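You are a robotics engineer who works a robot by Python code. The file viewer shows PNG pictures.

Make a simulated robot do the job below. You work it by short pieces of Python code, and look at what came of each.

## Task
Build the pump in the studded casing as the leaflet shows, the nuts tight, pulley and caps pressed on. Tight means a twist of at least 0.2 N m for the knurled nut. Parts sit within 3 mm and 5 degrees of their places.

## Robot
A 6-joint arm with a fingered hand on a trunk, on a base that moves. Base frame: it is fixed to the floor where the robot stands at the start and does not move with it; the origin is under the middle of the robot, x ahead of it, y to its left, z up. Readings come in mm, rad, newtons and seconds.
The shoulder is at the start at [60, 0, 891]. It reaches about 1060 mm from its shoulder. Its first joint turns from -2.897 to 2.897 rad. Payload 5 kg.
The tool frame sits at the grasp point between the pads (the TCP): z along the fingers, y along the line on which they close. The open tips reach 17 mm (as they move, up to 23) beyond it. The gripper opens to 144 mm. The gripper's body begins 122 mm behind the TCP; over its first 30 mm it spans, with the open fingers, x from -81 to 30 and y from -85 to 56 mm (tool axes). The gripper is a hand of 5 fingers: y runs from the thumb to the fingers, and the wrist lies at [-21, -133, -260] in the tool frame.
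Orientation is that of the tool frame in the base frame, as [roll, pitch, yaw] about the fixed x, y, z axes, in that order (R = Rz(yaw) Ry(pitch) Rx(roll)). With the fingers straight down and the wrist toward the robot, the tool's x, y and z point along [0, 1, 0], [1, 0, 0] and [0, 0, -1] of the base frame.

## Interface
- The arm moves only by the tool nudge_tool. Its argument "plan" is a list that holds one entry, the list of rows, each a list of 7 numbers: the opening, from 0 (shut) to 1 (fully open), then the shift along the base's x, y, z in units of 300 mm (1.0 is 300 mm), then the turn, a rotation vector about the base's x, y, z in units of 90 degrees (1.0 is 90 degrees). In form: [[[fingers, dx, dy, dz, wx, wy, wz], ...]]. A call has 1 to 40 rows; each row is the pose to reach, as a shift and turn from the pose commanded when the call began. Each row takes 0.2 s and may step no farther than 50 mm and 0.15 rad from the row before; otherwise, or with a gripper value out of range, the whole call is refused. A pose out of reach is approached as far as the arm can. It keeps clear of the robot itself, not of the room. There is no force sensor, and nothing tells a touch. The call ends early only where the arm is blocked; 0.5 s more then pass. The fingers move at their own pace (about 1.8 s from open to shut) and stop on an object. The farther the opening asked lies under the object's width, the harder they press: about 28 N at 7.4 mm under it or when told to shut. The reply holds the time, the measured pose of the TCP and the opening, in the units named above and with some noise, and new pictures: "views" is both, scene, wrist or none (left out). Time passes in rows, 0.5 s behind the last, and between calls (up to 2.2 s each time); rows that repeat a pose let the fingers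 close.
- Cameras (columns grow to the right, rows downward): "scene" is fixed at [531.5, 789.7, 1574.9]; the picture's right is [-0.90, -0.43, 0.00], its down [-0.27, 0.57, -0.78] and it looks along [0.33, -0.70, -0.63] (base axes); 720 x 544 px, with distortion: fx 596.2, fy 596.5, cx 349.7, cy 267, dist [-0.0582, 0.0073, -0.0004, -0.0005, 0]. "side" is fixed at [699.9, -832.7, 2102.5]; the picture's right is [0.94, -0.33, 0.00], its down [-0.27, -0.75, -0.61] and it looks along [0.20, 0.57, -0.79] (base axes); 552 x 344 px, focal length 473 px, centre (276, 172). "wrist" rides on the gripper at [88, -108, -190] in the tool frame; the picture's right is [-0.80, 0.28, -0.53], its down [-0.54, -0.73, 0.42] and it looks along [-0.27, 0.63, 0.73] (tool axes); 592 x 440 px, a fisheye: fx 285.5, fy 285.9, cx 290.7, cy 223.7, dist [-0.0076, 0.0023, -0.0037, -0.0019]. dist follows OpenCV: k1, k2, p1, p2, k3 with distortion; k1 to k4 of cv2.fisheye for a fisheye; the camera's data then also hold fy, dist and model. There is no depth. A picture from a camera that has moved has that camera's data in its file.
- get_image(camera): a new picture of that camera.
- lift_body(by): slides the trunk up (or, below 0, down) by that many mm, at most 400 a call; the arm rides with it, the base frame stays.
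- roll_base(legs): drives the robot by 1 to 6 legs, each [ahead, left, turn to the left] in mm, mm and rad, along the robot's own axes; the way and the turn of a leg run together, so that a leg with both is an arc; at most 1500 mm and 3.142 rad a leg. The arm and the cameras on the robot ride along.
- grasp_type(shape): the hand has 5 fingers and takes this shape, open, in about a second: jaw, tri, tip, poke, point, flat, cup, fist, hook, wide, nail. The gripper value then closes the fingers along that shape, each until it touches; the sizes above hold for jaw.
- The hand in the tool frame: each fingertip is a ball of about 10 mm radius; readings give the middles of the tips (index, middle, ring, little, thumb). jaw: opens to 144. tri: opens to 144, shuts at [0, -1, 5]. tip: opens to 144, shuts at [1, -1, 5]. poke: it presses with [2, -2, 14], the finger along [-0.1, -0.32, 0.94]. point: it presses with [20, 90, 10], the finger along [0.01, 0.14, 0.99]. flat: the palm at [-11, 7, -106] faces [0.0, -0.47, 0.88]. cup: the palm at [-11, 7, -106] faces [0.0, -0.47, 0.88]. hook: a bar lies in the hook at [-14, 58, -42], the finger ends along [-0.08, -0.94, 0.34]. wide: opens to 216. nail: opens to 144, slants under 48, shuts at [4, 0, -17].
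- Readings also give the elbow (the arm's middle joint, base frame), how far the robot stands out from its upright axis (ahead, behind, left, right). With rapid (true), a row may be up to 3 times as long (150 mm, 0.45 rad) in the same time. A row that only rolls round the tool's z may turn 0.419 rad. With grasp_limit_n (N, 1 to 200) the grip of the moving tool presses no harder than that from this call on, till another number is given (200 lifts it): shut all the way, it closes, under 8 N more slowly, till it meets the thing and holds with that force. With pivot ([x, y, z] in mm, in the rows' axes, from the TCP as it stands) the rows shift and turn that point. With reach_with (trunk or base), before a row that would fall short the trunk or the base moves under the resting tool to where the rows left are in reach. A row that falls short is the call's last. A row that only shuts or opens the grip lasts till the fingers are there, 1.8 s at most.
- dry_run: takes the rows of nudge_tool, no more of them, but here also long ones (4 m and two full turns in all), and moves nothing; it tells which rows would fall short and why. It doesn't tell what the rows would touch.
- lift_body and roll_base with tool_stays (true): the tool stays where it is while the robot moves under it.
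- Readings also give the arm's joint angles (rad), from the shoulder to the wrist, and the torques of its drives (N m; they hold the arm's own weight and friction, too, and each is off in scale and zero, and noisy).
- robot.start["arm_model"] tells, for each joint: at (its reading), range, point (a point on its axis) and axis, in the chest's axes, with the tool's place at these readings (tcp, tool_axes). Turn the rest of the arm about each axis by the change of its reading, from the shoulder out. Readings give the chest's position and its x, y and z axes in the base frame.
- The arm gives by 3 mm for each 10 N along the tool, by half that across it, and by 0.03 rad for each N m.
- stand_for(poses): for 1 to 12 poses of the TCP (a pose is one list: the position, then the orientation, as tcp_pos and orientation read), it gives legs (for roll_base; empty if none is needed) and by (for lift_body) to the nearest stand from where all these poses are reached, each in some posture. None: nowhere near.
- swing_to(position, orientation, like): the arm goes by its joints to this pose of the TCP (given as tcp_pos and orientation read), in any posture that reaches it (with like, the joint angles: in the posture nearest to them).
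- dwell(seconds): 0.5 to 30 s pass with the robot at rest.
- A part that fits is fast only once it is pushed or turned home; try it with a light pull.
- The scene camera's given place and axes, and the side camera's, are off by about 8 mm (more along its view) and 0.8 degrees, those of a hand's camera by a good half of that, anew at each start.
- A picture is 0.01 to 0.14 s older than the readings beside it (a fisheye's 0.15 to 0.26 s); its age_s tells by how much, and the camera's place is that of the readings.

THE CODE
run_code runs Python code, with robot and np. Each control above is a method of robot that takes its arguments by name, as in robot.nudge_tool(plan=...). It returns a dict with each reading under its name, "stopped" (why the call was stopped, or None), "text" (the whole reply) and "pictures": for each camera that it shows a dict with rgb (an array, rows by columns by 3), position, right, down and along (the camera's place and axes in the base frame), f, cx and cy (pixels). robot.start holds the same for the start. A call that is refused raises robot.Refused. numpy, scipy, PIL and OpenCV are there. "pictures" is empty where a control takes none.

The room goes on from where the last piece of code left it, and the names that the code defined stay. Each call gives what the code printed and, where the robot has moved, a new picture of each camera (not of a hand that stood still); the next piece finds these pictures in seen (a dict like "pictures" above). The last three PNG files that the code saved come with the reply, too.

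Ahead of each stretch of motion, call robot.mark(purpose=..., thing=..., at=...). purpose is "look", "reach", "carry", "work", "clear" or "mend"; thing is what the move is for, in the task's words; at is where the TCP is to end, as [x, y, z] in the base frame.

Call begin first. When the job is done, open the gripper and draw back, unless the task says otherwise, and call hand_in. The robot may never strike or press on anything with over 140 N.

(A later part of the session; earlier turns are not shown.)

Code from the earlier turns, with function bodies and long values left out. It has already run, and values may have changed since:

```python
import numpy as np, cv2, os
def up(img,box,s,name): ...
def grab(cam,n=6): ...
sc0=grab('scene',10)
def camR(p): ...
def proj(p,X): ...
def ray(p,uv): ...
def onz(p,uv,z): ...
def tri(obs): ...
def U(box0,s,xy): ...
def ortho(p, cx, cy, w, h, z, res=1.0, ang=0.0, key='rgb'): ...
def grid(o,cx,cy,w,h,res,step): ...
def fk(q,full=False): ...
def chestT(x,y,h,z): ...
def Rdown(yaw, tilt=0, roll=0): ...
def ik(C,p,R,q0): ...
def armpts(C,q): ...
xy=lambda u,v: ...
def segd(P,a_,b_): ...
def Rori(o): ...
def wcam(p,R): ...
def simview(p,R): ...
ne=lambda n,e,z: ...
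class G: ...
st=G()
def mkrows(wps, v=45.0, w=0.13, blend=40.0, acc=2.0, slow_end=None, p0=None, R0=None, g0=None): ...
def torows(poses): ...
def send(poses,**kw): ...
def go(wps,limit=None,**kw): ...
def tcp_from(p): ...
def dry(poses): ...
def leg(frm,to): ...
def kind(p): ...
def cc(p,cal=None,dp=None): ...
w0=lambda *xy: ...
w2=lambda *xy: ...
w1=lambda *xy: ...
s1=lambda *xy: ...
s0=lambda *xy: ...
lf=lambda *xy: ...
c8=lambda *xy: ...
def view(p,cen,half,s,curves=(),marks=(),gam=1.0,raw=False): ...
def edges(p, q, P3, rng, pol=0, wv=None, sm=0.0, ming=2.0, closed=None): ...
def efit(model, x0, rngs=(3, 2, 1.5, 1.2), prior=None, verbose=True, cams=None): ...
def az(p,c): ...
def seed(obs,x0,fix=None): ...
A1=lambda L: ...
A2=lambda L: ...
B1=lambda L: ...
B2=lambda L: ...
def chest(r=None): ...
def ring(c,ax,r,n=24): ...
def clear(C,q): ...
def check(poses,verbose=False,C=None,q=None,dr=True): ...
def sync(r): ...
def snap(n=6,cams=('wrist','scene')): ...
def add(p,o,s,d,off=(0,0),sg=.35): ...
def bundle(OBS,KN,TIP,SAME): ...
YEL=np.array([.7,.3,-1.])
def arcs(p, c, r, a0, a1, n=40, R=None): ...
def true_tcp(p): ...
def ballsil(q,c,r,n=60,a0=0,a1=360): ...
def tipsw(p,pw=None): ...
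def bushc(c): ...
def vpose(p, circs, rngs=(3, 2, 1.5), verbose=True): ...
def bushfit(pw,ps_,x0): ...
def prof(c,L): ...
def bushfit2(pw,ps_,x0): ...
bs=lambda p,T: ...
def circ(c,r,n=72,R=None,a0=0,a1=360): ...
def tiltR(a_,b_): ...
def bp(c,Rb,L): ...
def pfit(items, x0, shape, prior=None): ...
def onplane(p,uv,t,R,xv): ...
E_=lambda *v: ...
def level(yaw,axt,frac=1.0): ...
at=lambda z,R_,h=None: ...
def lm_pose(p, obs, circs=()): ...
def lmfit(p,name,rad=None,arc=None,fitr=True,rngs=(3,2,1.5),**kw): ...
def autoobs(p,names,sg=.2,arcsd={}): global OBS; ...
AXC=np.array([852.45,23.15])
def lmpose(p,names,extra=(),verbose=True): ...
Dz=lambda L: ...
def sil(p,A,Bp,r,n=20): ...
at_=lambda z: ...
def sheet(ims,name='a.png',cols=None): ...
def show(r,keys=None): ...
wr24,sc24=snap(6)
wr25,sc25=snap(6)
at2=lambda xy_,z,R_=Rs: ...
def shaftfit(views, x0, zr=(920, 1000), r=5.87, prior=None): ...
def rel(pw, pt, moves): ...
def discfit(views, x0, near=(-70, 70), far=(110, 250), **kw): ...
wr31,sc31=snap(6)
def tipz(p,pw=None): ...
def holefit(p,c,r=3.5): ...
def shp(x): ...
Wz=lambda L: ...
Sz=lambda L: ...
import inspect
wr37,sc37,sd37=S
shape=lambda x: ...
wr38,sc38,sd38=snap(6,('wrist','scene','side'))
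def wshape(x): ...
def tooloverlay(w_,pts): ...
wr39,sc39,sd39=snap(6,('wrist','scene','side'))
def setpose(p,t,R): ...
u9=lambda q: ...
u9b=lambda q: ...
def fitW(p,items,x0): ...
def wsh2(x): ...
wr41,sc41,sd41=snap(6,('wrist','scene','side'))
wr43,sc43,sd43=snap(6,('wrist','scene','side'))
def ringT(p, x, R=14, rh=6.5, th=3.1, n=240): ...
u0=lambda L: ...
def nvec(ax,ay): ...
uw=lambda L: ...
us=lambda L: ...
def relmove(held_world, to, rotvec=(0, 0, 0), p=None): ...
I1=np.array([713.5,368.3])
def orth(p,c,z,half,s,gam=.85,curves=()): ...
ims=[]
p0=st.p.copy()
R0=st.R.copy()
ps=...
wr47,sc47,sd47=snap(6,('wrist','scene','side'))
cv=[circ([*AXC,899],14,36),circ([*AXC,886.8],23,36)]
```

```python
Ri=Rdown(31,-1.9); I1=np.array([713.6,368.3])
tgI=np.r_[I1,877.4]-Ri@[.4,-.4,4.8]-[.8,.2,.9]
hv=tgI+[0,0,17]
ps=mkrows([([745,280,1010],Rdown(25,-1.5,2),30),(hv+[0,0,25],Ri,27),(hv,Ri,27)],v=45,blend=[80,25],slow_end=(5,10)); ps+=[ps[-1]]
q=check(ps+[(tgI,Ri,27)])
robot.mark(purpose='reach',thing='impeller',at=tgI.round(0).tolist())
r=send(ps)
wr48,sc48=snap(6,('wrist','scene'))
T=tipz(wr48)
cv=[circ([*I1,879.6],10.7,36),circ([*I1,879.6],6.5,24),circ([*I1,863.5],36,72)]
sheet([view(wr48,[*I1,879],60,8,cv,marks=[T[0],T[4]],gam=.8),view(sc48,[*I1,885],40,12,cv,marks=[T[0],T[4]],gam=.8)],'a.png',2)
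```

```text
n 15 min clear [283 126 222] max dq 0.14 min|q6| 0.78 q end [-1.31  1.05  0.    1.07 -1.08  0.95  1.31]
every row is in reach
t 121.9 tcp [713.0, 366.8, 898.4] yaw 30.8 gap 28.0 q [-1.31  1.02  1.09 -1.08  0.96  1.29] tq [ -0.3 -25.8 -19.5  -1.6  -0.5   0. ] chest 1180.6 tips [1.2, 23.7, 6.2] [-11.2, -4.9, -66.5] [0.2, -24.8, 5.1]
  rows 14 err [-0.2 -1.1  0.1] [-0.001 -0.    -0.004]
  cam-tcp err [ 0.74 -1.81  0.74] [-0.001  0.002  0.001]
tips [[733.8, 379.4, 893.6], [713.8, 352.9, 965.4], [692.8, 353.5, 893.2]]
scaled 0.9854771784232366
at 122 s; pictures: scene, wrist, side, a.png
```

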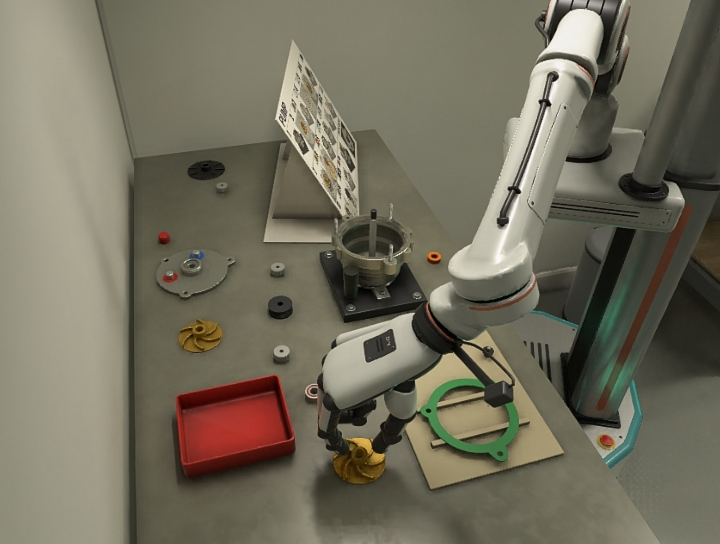

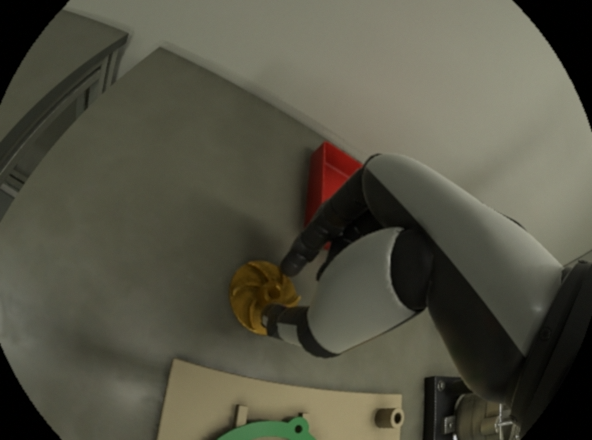

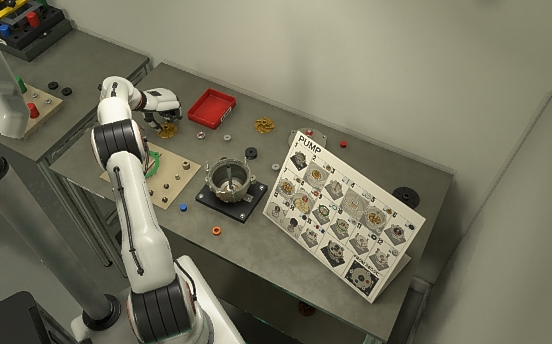

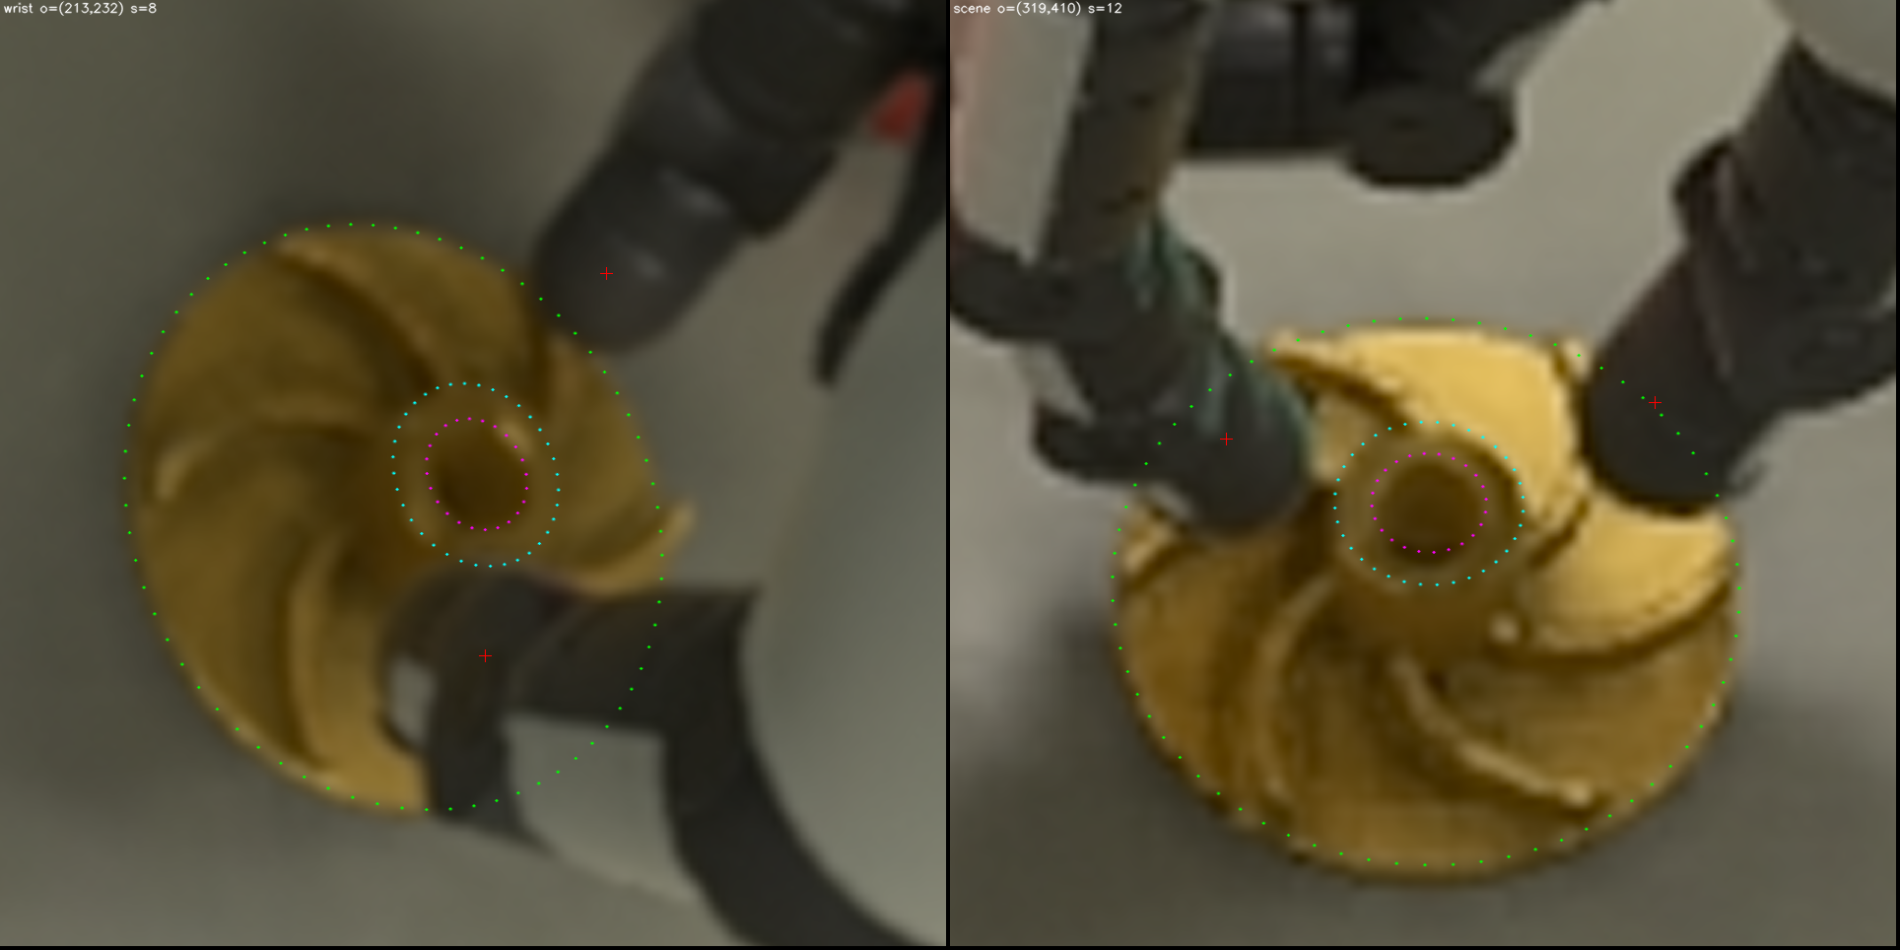

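```python
def m_(x): return [dict(p=wr48,P=arcs(wr48,[x[0],x[1],863.3],x[2],-150,-15,40),pol=0,wv=YEL)]
t,R=true_tcp(wr48); print(az(wr48,[*I1,863]))
cvs=[arcs(wr48,[*I1,863.3],36,-150,-15,20),arcs(wr48,[*I1,863.3],36,15,150,20)]
uw=lambda L:[U((213,232),8,np.array(q)/0.98548) for q in L]
items=[(wr48,0,uw([(125,470),(150,345),(215,275),(380,222),(490,262),(145,600),(240,740),(370,808),(640,435)])),(wr48,1,uw([(430,475),(480,527),(527,480),(475,425)]))]
x=pfit(items,[*I1,36],lambda x:[circ([x[0],x[1],863.0],x[2],300),circ([x[0],x[1],879.6],6.3,100)],prior=np.array([3,3,.3]))
print('hub in tool',R.T@(np.r_[x[:2],t[2]-4.8]-t))
```

```text
173.6698280826711
pfit [713.78 367.92  36.43] res [-0.4  0.4 -0.4  0.4 -0.  -0.   0.2  0.   0.1  0.1 -0.3 -0.1 -0.4  0.  -0.   0.4]
hub in tool [1.676 0.65  4.823]
at 122 s; pictures: none, as the robot has not moved
```

```python
d=R@np.array([1.1,1.15,0]); d[2]=0
pa=st.p+d+[0,0,-5]; pg=st.p+d+[0,0,-16.0]
ps=mkrows([(pa,None,27),(pg,None,27)],v=6,blend=3,acc=1)
r=send(ps)
wr49,=snap(2,('wrist',)); T=tipz(wr49)
if abs(np.array(r['tcp_pos'])[2]-st.p[2])<2.2:
    r=send([(pg,st.R,0)]*3,grasp_limit_n=12)
    wr50,sc50=snap(4,('wrist','scene')); T=tipz(wr50)
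    sheet([view(wr49,[*I1,879],50,9,cv,gam=.7),view(wr50,[*I1,879],50,9,cv,marks=[T[0],T[4]],gam=.7),view(sc50,[*I1,880],40,11,cv,marks=[T[0],T[4]],gam=.7)],'a.png',2)
```

```text
t 123.0 tcp [712.4, 369.7, 887.4] yaw 30.8 gap 28.2 q [-1.3   1.04  1.07 -1.07  0.96  1.29] tq [ -0.1 -22.1 -16.5  -1.1  -0.4  -0. ] chest 1179.9 tips [1.2, 23.7, 6.2] [-11.2, -4.9, -66.5] [-0.8, -25.0, 4.0]
  rows 4 err [-1.2  0.3  5.1] [-0.003  0.006 -0.003]
  cam-tcp err [ 0.67 -0.96  6.05] [-0.002  0.005  0.002]
tips [[734.1, 381.8, 882.8], [714.4, 355.3, 954.7], [693.4, 354.9, 883.7]]
at 123 s; pictures: scene, wrist, side
```

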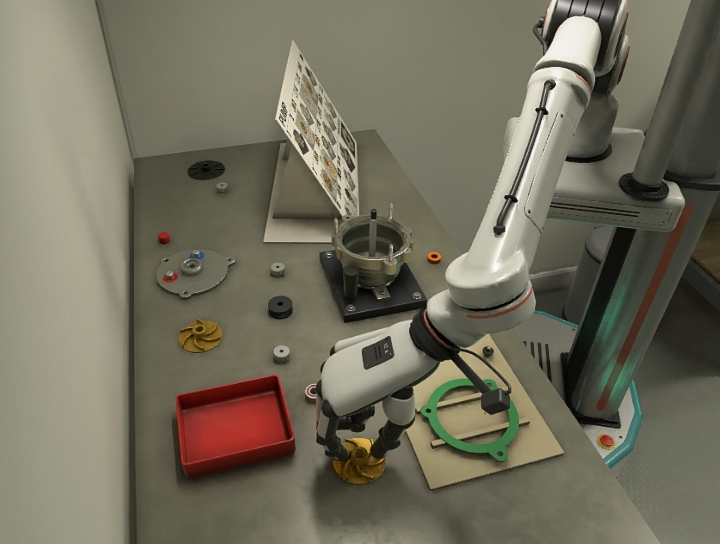

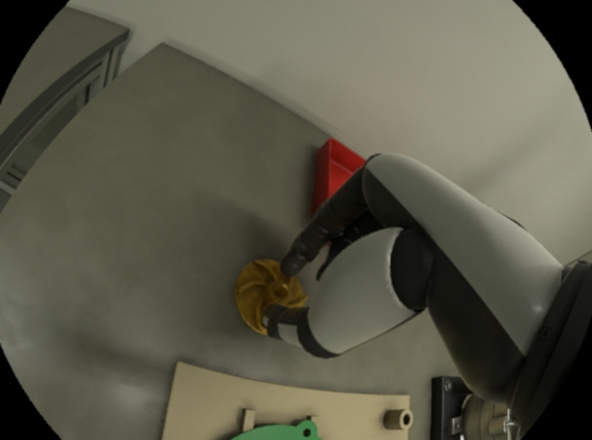

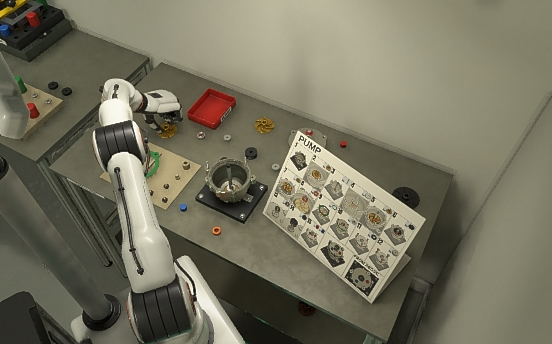

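```python
wr49,sc49=snap(6,('wrist','scene')); T=tipz(wr49)
def vanes(c,z,ph=0): 
    rr=np.linspace(11.5,35.3,24); aa=np.interp(rr,[11,15.8,21.8,28.8,35.3],[104,112,121,132,148])+ph
    return np.vstack([np.c_[c[0]+rr*np.cos(np.radians(aa+60*k)),c[1]+rr*np.sin(np.radians(aa+60*k)),0*rr+z] for k in range(6)])
cv2_=cv+[vanes(I1,869.6)]
sheet([view(wr49,[*I1,879],50,9,gam=.7),view(sc49,[*I1,880],40,11,gam=.7),view(wr49,[*I1,879],50,9,cv2_,marks=[T[0],T[4]],gam=.7),view(sc49,[*I1,880],40,11,cv2_,marks=[T[0],T[4],T[0]-[0,0,11],T[4]-[0,0,13.3]],gam=.7)],'a.png',2)
```

```text
cam-tcp err [ 0.67 -0.96  6.05] [-0.002  0.005  0.002]
tips [[734.1, 381.8, 882.8], [714.4, 355.3, 954.7], [693.4, 354.9, 883.7]]
at 123 s; pictures: a.png
```

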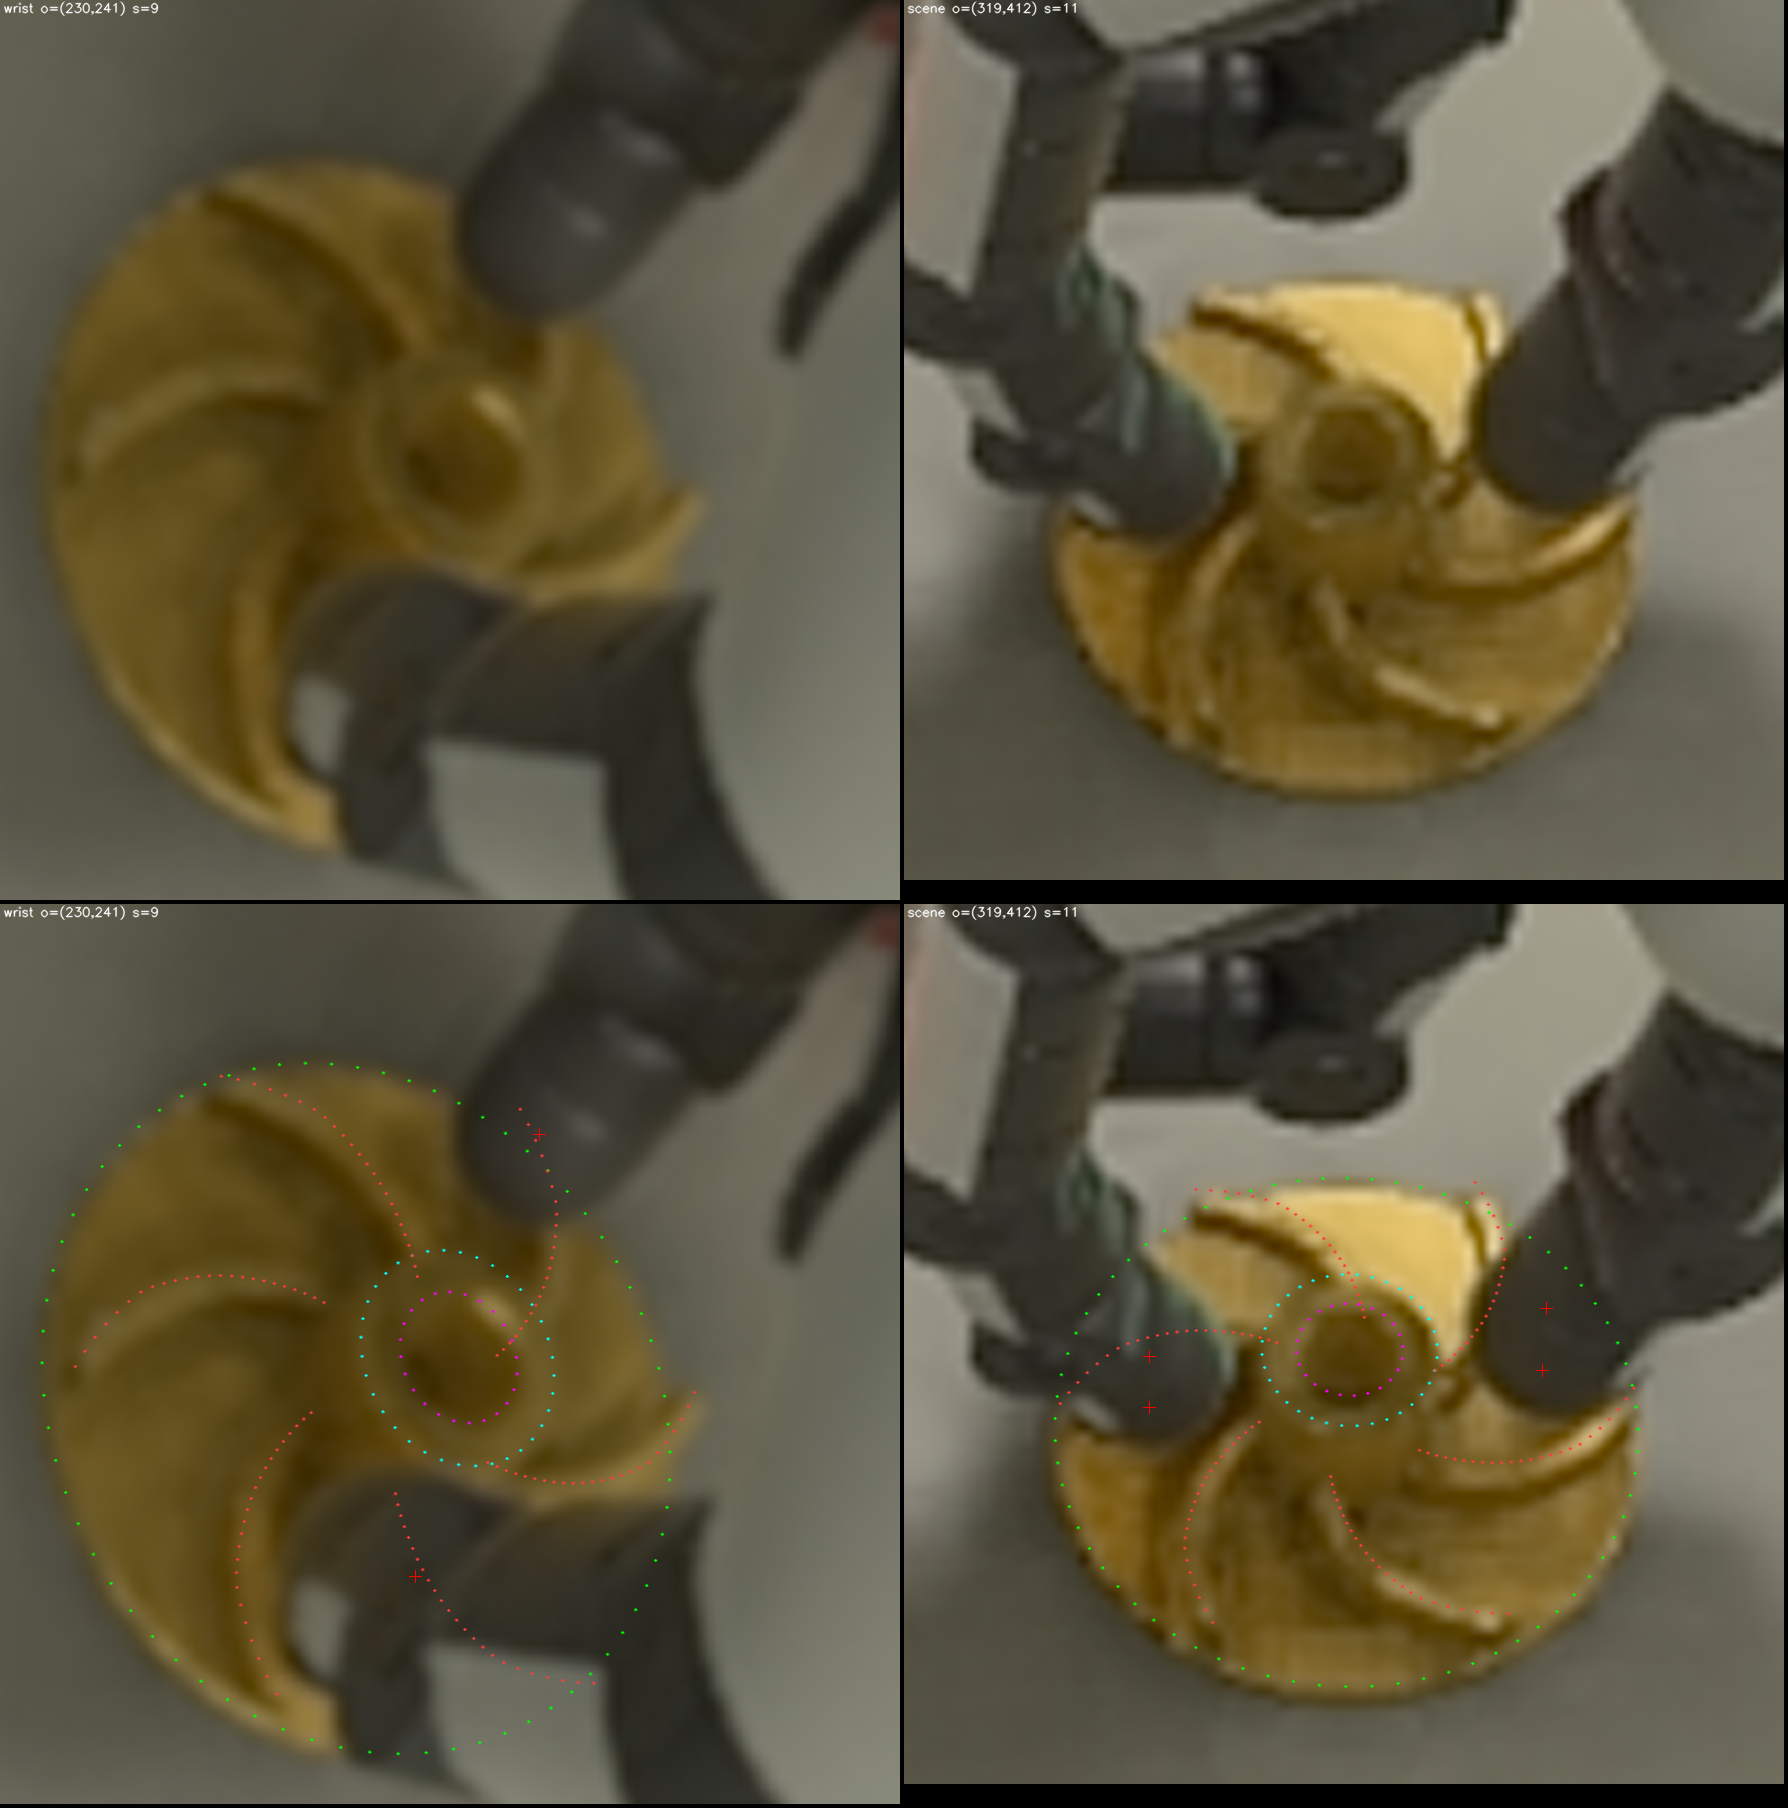

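```python
q=cc(sc0)
for uv in [(279,377),(295,438),(177,395),(180,462)]:
    print(uv,[onz(q,[uv],z)[0].round(0).tolist() for z in (895,905)])
for uv in [(293,451),(186,476)]: print('bottom',uv,onz(q,[uv],861)[0].round(0))
print(st.p, tray if 'tray' in globals() else None)
for p in (wr37,wr38): 
    pass
print(tri([(cc(sc0),(295,438)),(cc(wr38),(202,101))]))
```

```text
(279, 377) [[869.0, 315.0, 895.0], [864.0, 322.0, 905.0]]
(295, 438) [[795.0, 396.0, 895.0], [792.0, 402.0, 905.0]]
(177, 395) [[982.0, 409.0, 895.0], [975.0, 414.0, 905.0]]
(180, 462) [[910.0, 495.0, 895.0], [904.0, 499.0, 905.0]]
bottom (293, 451) [801. 396. 861.]
bottom (186, 476) [908. 493. 861.]
[713.629 369.416 882.311] None
(array([843.715, 339.389, 869.348]), [array([ -8.6, -31.7]), array([-35.4,  15.3])])
at 123 s; pictures: none, as the robot has not moved
```

```python
I1=np.array([713.75,368.1]); Rn=Rdown(31,0)
tgN=np.r_[I1,881.6]-Rn@[3,-.6,-18.5]-[.3,-1.0,.6]
robot.mark(purpose='mend',thing='impeller',at=tgN.round(0).tolist())
up=np.r_[tgN[:2],921]
r=send(mkrows([(st.p+[0,0,14],None,27),(up,Rn,27)],v=20,blend=8,acc=1))
r=robot.grasp_type(shape='nail'); show(r); st.gap=144
zs=[921,921,920,918,914,908,899,888,878,872,tgN[2]+7,tgN[2]+7]
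gs=[120,100,80,60,42,30,28,28,28,28,28,28]
r=send([(np.r_[tgN[:2],z],Rn,g) for z,g in zip(zs,gs)])
wr50,sc50=snap(6,('wrist','scene')); T=tipz(wr50)
cv=[circ([*I1,879.6],10.7,36),circ([*I1,879.6],6.5,24),circ([*I1,863.0],36.4,72)]
sheet([view(wr50,[*I1,879],50,9,cv,marks=[T[0],T[4]],gam=.7),view(sc50,[*I1,880],40,11,cv,marks=[T[0],T[4]],gam=.7)],'a.png',2)
```

```text
t 124.0 tcp [714.1, 366.7, 922.2] yaw 30.9 gap 28.2 q [-1.29  0.98  1.08 -1.02  0.99  1.2 ] tq [  0.1 -25.9 -21.   -1.6  -0.5  -0. ] chest 1180.5 tips [1.2, 23.7, 6.2] [-11.2, -4.9, -66.5] [0.6, -24.6, 3.5]
  rows 3 err [-1.4 -0.1  1.2] [ 0.004 -0.001 -0.002]
t 124.9 tcp [714.1, 366.7, 921.9] yaw 30.9 gap 139.6 q [-1.29  0.98  1.08 -1.02  0.99  1.2 ] tq [ -0.3 -25.7 -19.8  -1.5  -0.6   0. ] chest 1180.5 tips [-0.1, 73.5, 6.4] [-11.2, -4.9, -66.5] [-0.4, -82.1, 2.0]
t 129.0 tcp [715.2, 366.6, 869.2] yaw 30.9 gap 27.3 q [-1.29  1.07  1.06 -1.04  0.94  1.28] tq [ -0.6 -26.  -19.5  -1.6  -0.5  -0. ] chest 1180.5 tips [3.5, 23.3, -16.8] [-12.4, -5.2, -66.7] [2.6, -25.5, -17.5]
  rows 12 err [-0.3 -0.2 -0.3] [ 0.001 -0.003 -0.002]
  cam-tcp err [-1.07 -0.15  0.16] [ 0.    -0.     0.002]
tips [[732.6, 381.7, 886.5], [716.4, 353.4, 936.4], [691.3, 355.7, 887.2]]
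at 129 s; pictures: scene, wrist, side, a.png
```

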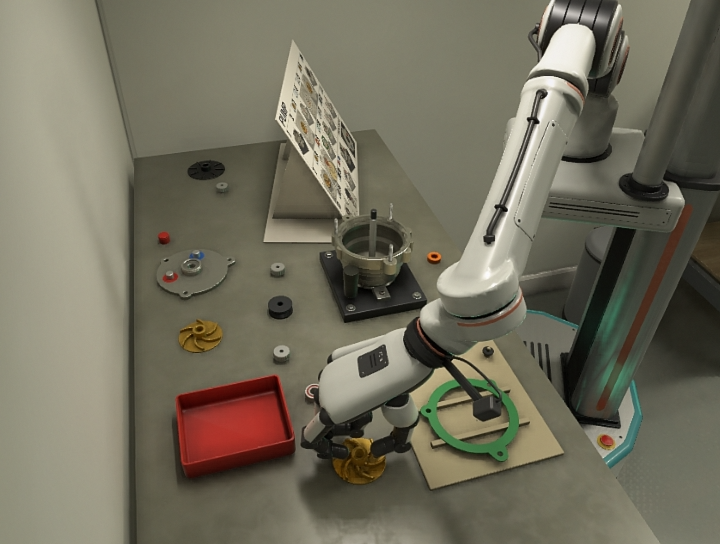

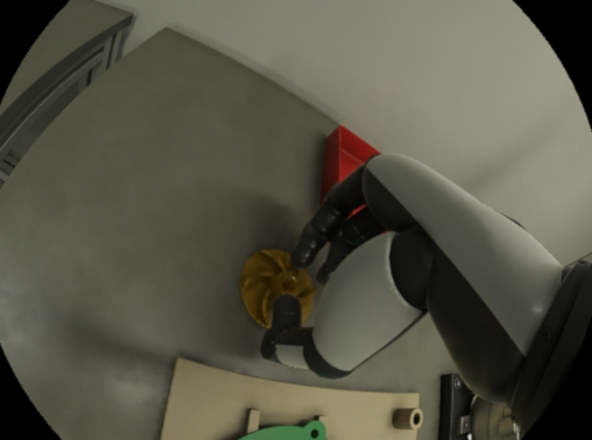

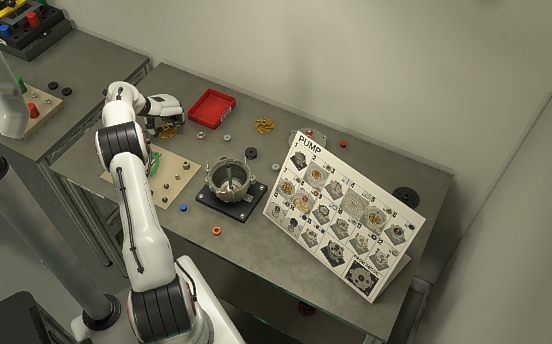

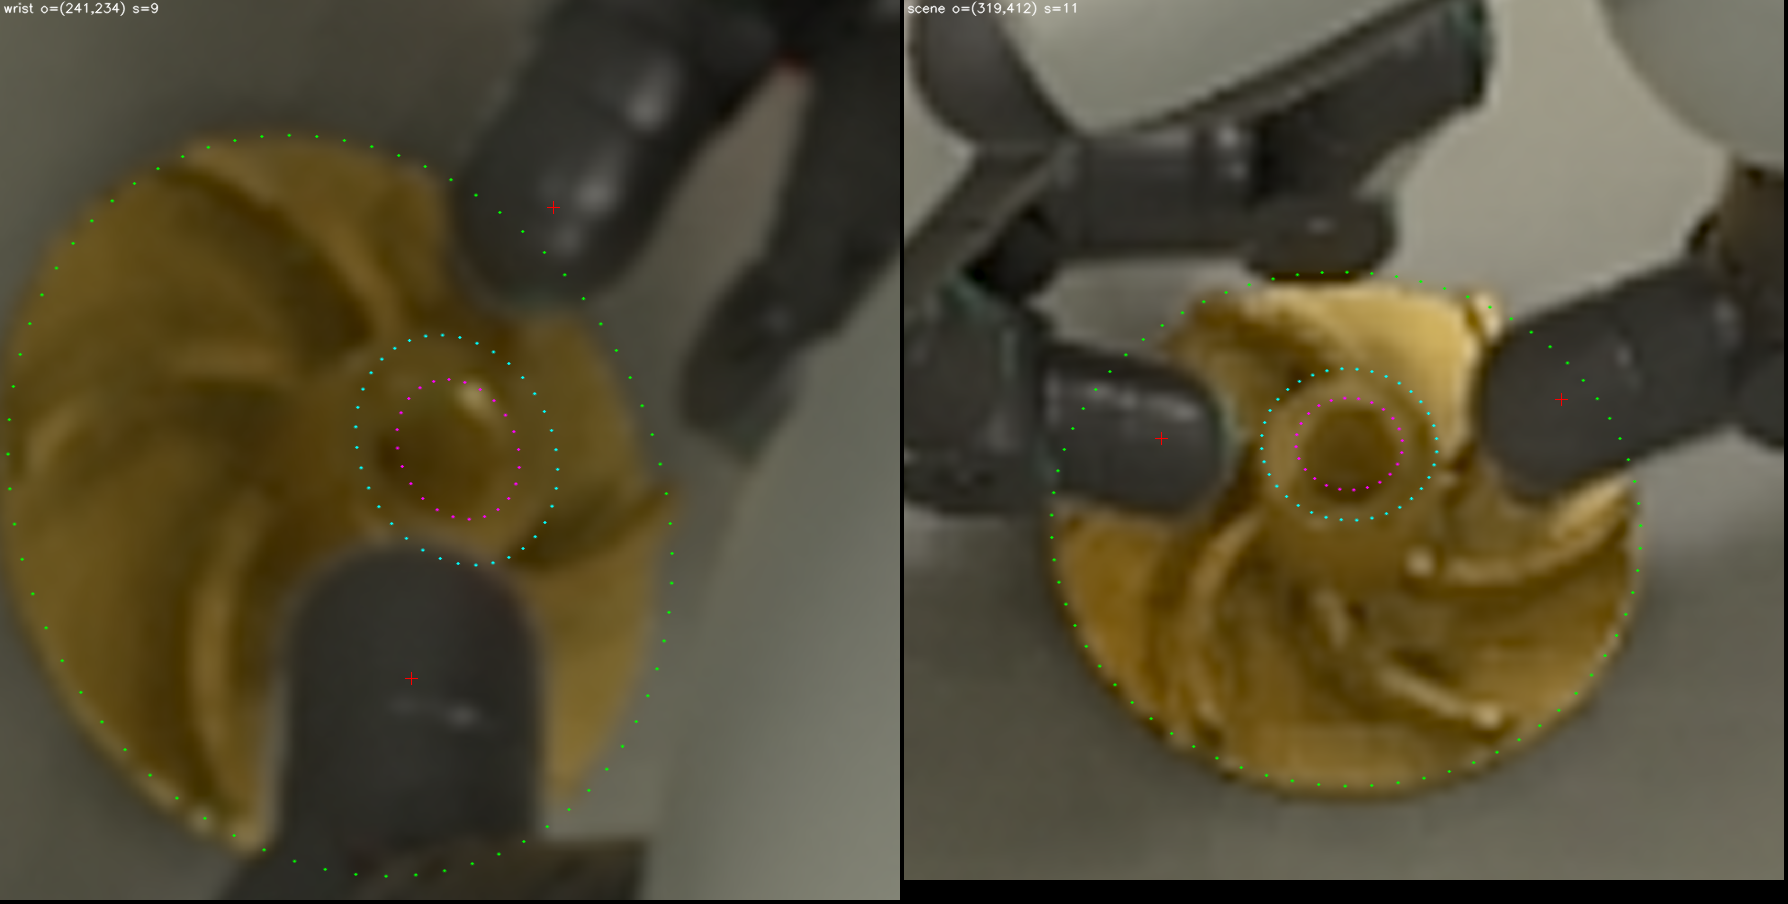

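```python
pg=np.r_[st.p[:2]+[.6,0],862.3]
robot.mark(purpose='reach',thing='impeller',at=pg.round(0).tolist())
r=send([(pg+[0,0,3.5],Rn,28),(pg+[0,0,.8],Rn,28),(pg,Rn,26),(pg,Rn,0),(pg,Rn,0),(pg,Rn,0)],grasp_limit_n=12)
wr51,sc51=snap(4,('wrist','scene')); T=tipz(wr51)
sheet([view(wr51,[*I1,879],50,9,cv,marks=[T[0],T[4]],gam=.7),view(sc51,[*I1,880],40,11,cv,marks=[T[0],T[4]],gam=.7)],'a.png',2)
```

```text
t 131.4 tcp [715.6, 366.3, 863.0] yaw 30.9 gap 16.7 q [-1.29  1.08  1.06 -1.04  0.93  1.29] tq [  0.1 -26.  -19.1  -1.5  -0.3  -0. ] chest 1180.5 tips [4.4, 18.0, -16.2] [-12.6, -5.0, -79.0] [2.9, -21.1, -18.6]
  rows 6 err [-0.5 -0.5  0.7] [ 0.002 -0.002 -0.002]
  cam-tcp err [-0.73 -0.84  1.63] [ 0.002 -0.001  0.002]
tips [[728.5, 379.0, 880.2], [717.5, 352.5, 942.9], [695.8, 357.5, 882.5]]
at 131 s; pictures: scene, wrist, side, a.png
```

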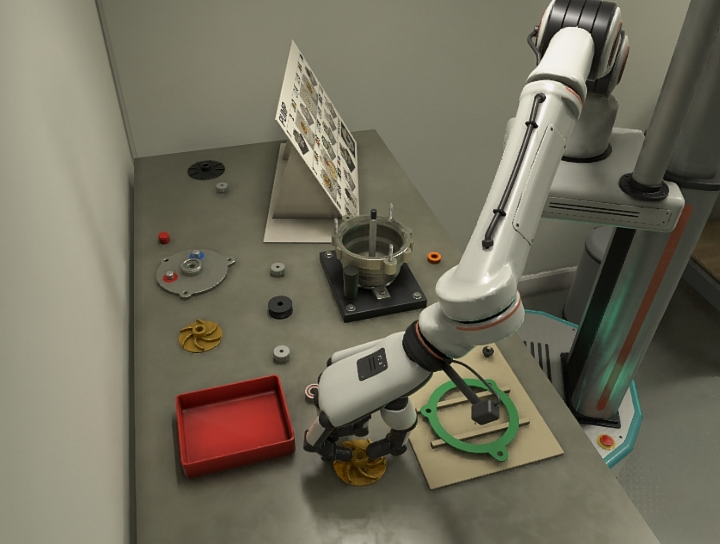

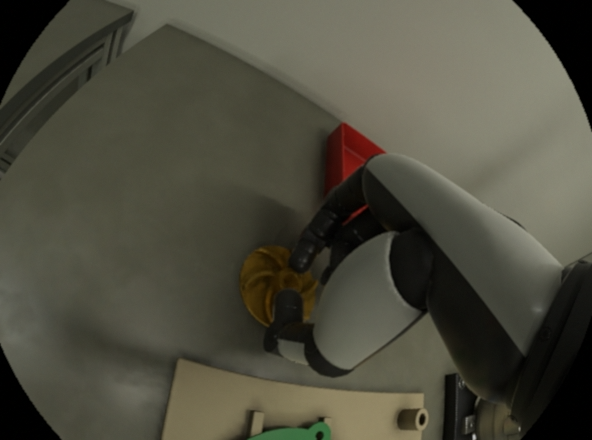

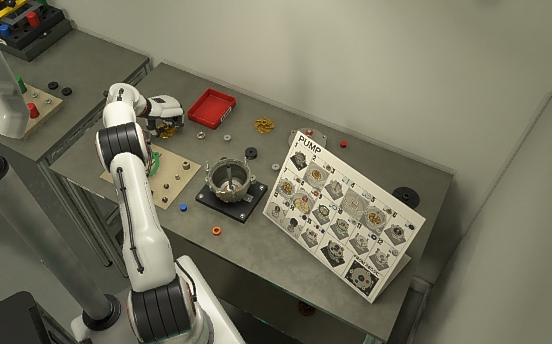

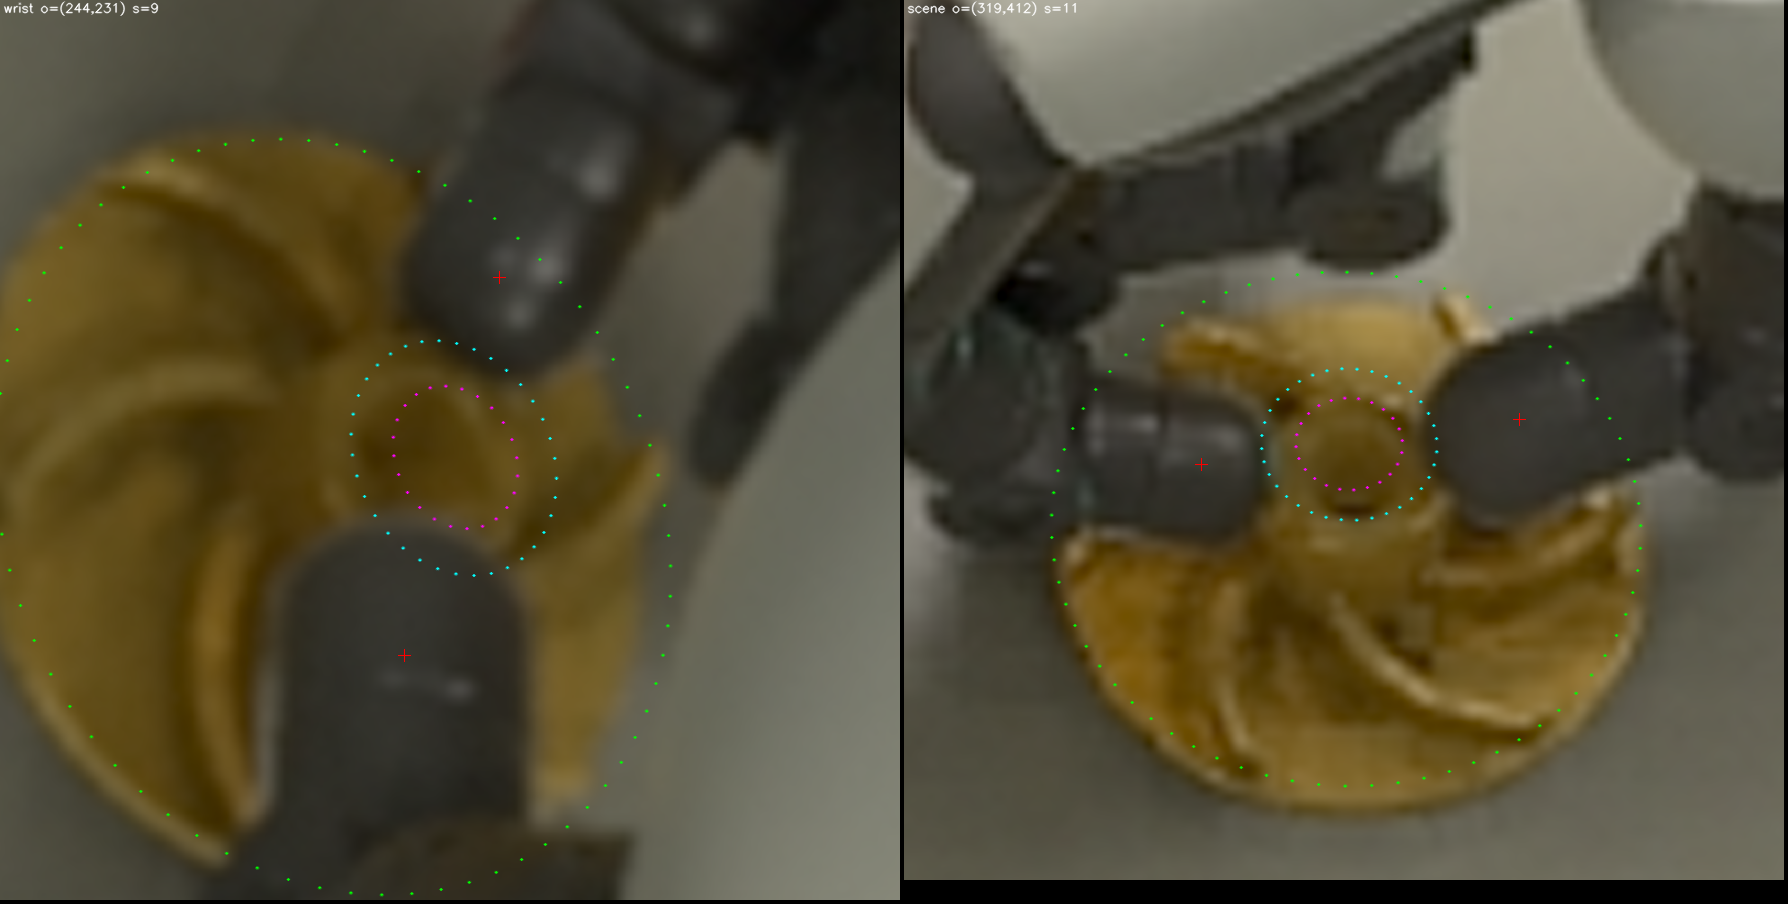

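```python
robot.mark(purpose='carry',thing='impeller',at=[852,23,1030])
p0=st.p.copy()
r=send([(p0+[0,0,z],Rn,0) for z in (2,7,15,24,30,30)])
wr52,sc52=snap(6,('wrist','scene')); T=tipz(wr52)
cv=[circ([*I1,909.6],10.7,36),circ([*I1,909.6],6.5,24),circ([*I1,893.0],36.4,72)]
sheet([view(wr52,[*I1,909],55,8,cv,marks=[T[0],T[4]],gam=.7),view(sc52,[*I1,905],40,11,cv,marks=[T[0],T[4]],gam=.7)],'a.png',2)
```

```text
t 133.1 tcp [717.0, 366.9, 892.9] yaw 30.9 gap 0.1 q [-1.29  1.03  1.07 -1.03  0.96  1.24] tq [  0.4 -25.7 -20.2  -1.5  -0.5  -0. ] chest 1180.5 tips [4.8, 8.2, -13.7] [-11.9, -5.4, -66.7] [3.3, -9.5, -16.7]
  rows 6 err [0.9 0.1 0.6] [ 0.002 -0.002 -0.002]
  cam-tcp err [ 0.35  0.69 -0.62] [-0.001 -0.001  0.001]
tips [[721.0, 375.9, 905.4], [717.9, 354.6, 958.4], [706.6, 365.5, 908.4]]
at 133 s; pictures: scene, wrist, side, a.png
```

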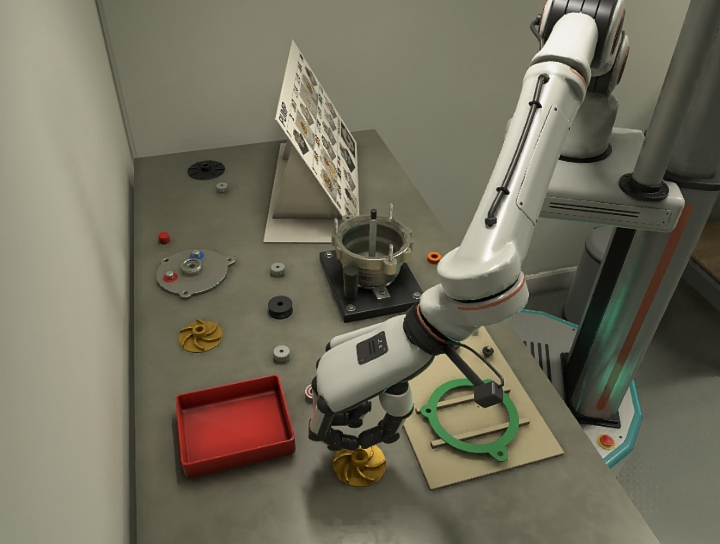

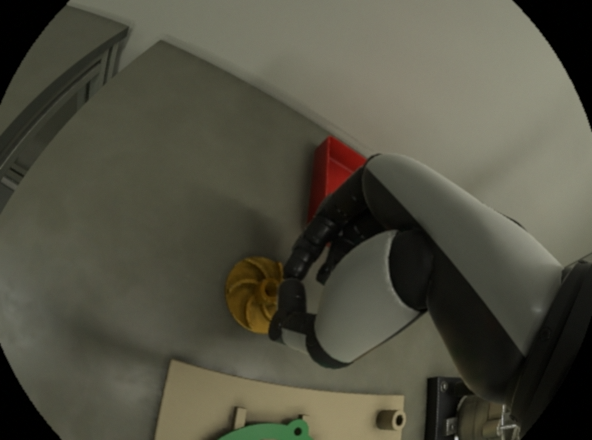

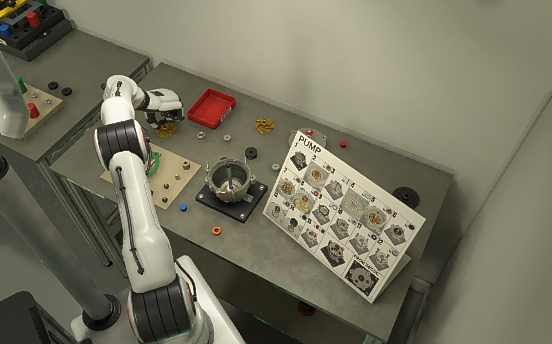

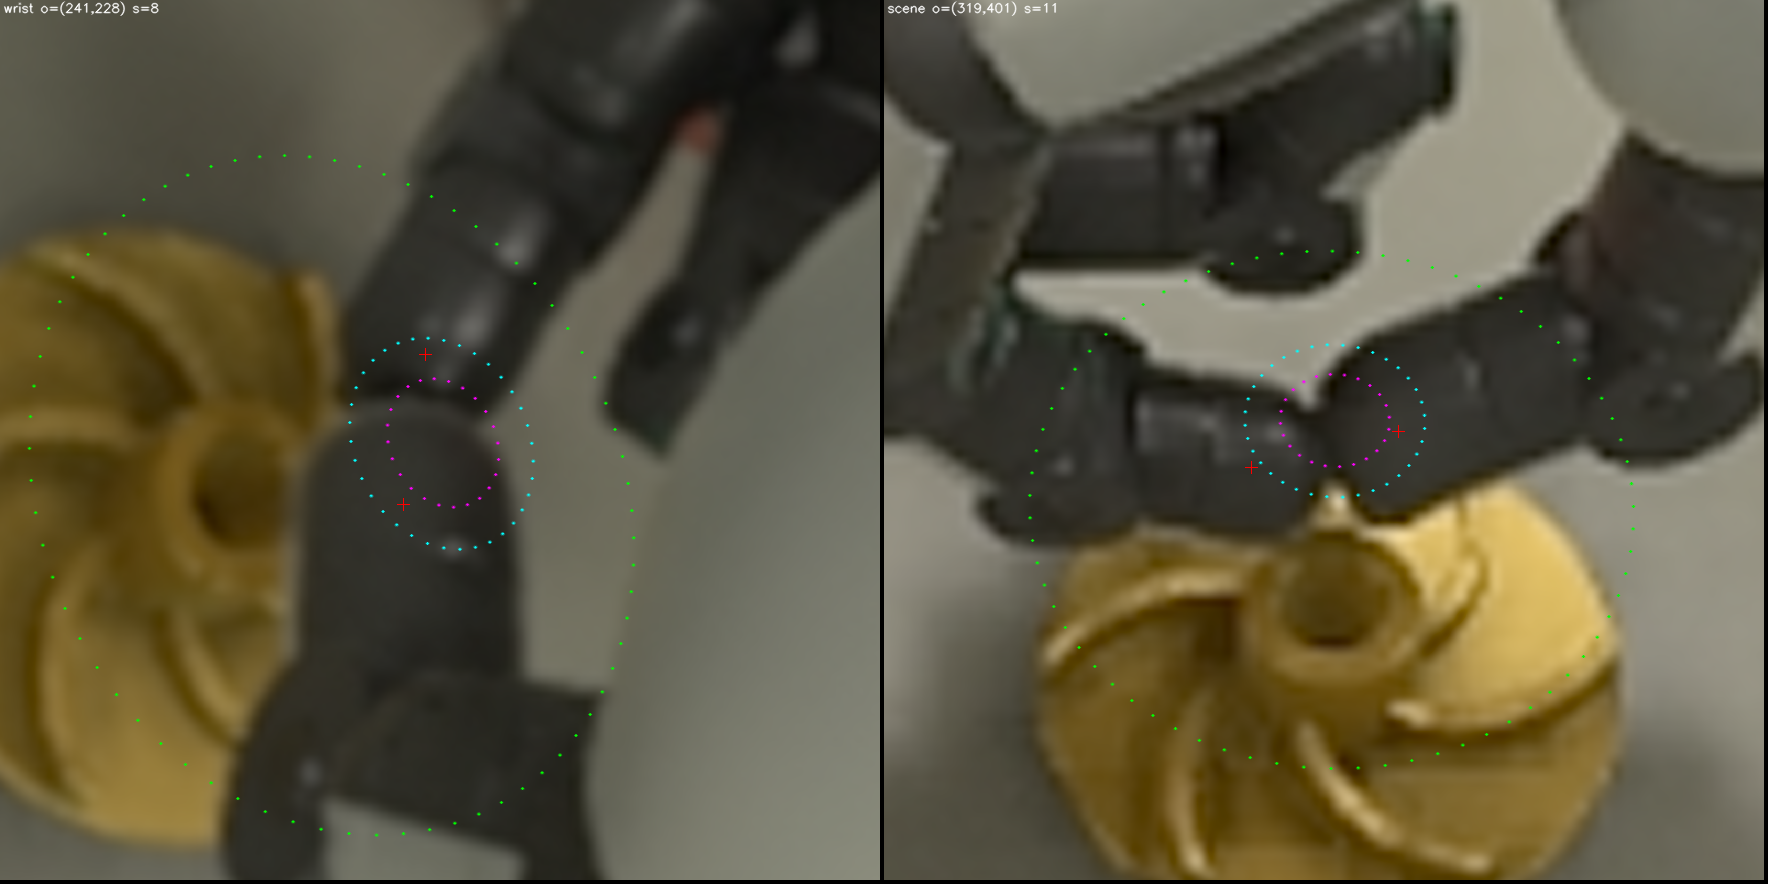

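```python
robot.mark(purpose='mend',thing='impeller',at=[711,374,860])
p1=st.p+[-3,5,-6]
r=send(mkrows([(p1,Rdown(40,0),43)],v=6,acc=1))
wr53,sc53=snap(6,('wrist','scene')); T=tipz(wr53)
I1=np.array([710.7,373.5])
cv=[circ([*I1,879.6],10.7,36),circ([*I1,879.6],6.5,24),circ([*I1,863.0],36.4,72)]
sheet([view(wr53,[*I1,872],50,9,cv,marks=[T[0],T[4]],gam=.7),view(sc53,[*I1,875],36,12,cv,marks=[T[0],T[4]],gam=.7),orth(wr53,I1,869.6,45,10,.7),orth(sc53,I1,869.6,45,9.6,.7)],'a.png',2)
```

```text
t 134.5 tcp [714.4, 373.3, 886.9] yaw 39.9 gap 38.8 q [-1.27  1.01  1.13 -0.99  0.81  1.16] tq [ -0.1 -25.9 -20.7  -1.3  -0.7   0.1] chest 1180.5 tips [1.6, 32.0, -16.7] [-11.9, -5.4, -66.7] [1.8, -32.1, -17.5]
  rows 4 err [1.3 1.5 0.6] [ 0.001  0.    -0.002]
  cam-tcp err [-0.7   0.31  0.23] [ 0.    -0.001  0.002]
tips [[735.8, 394.0, 903.3], [715.9, 359.5, 953.2], [686.7, 352.8, 904.0]]
at 134 s; pictures: scene, wrist, side, a.png
```

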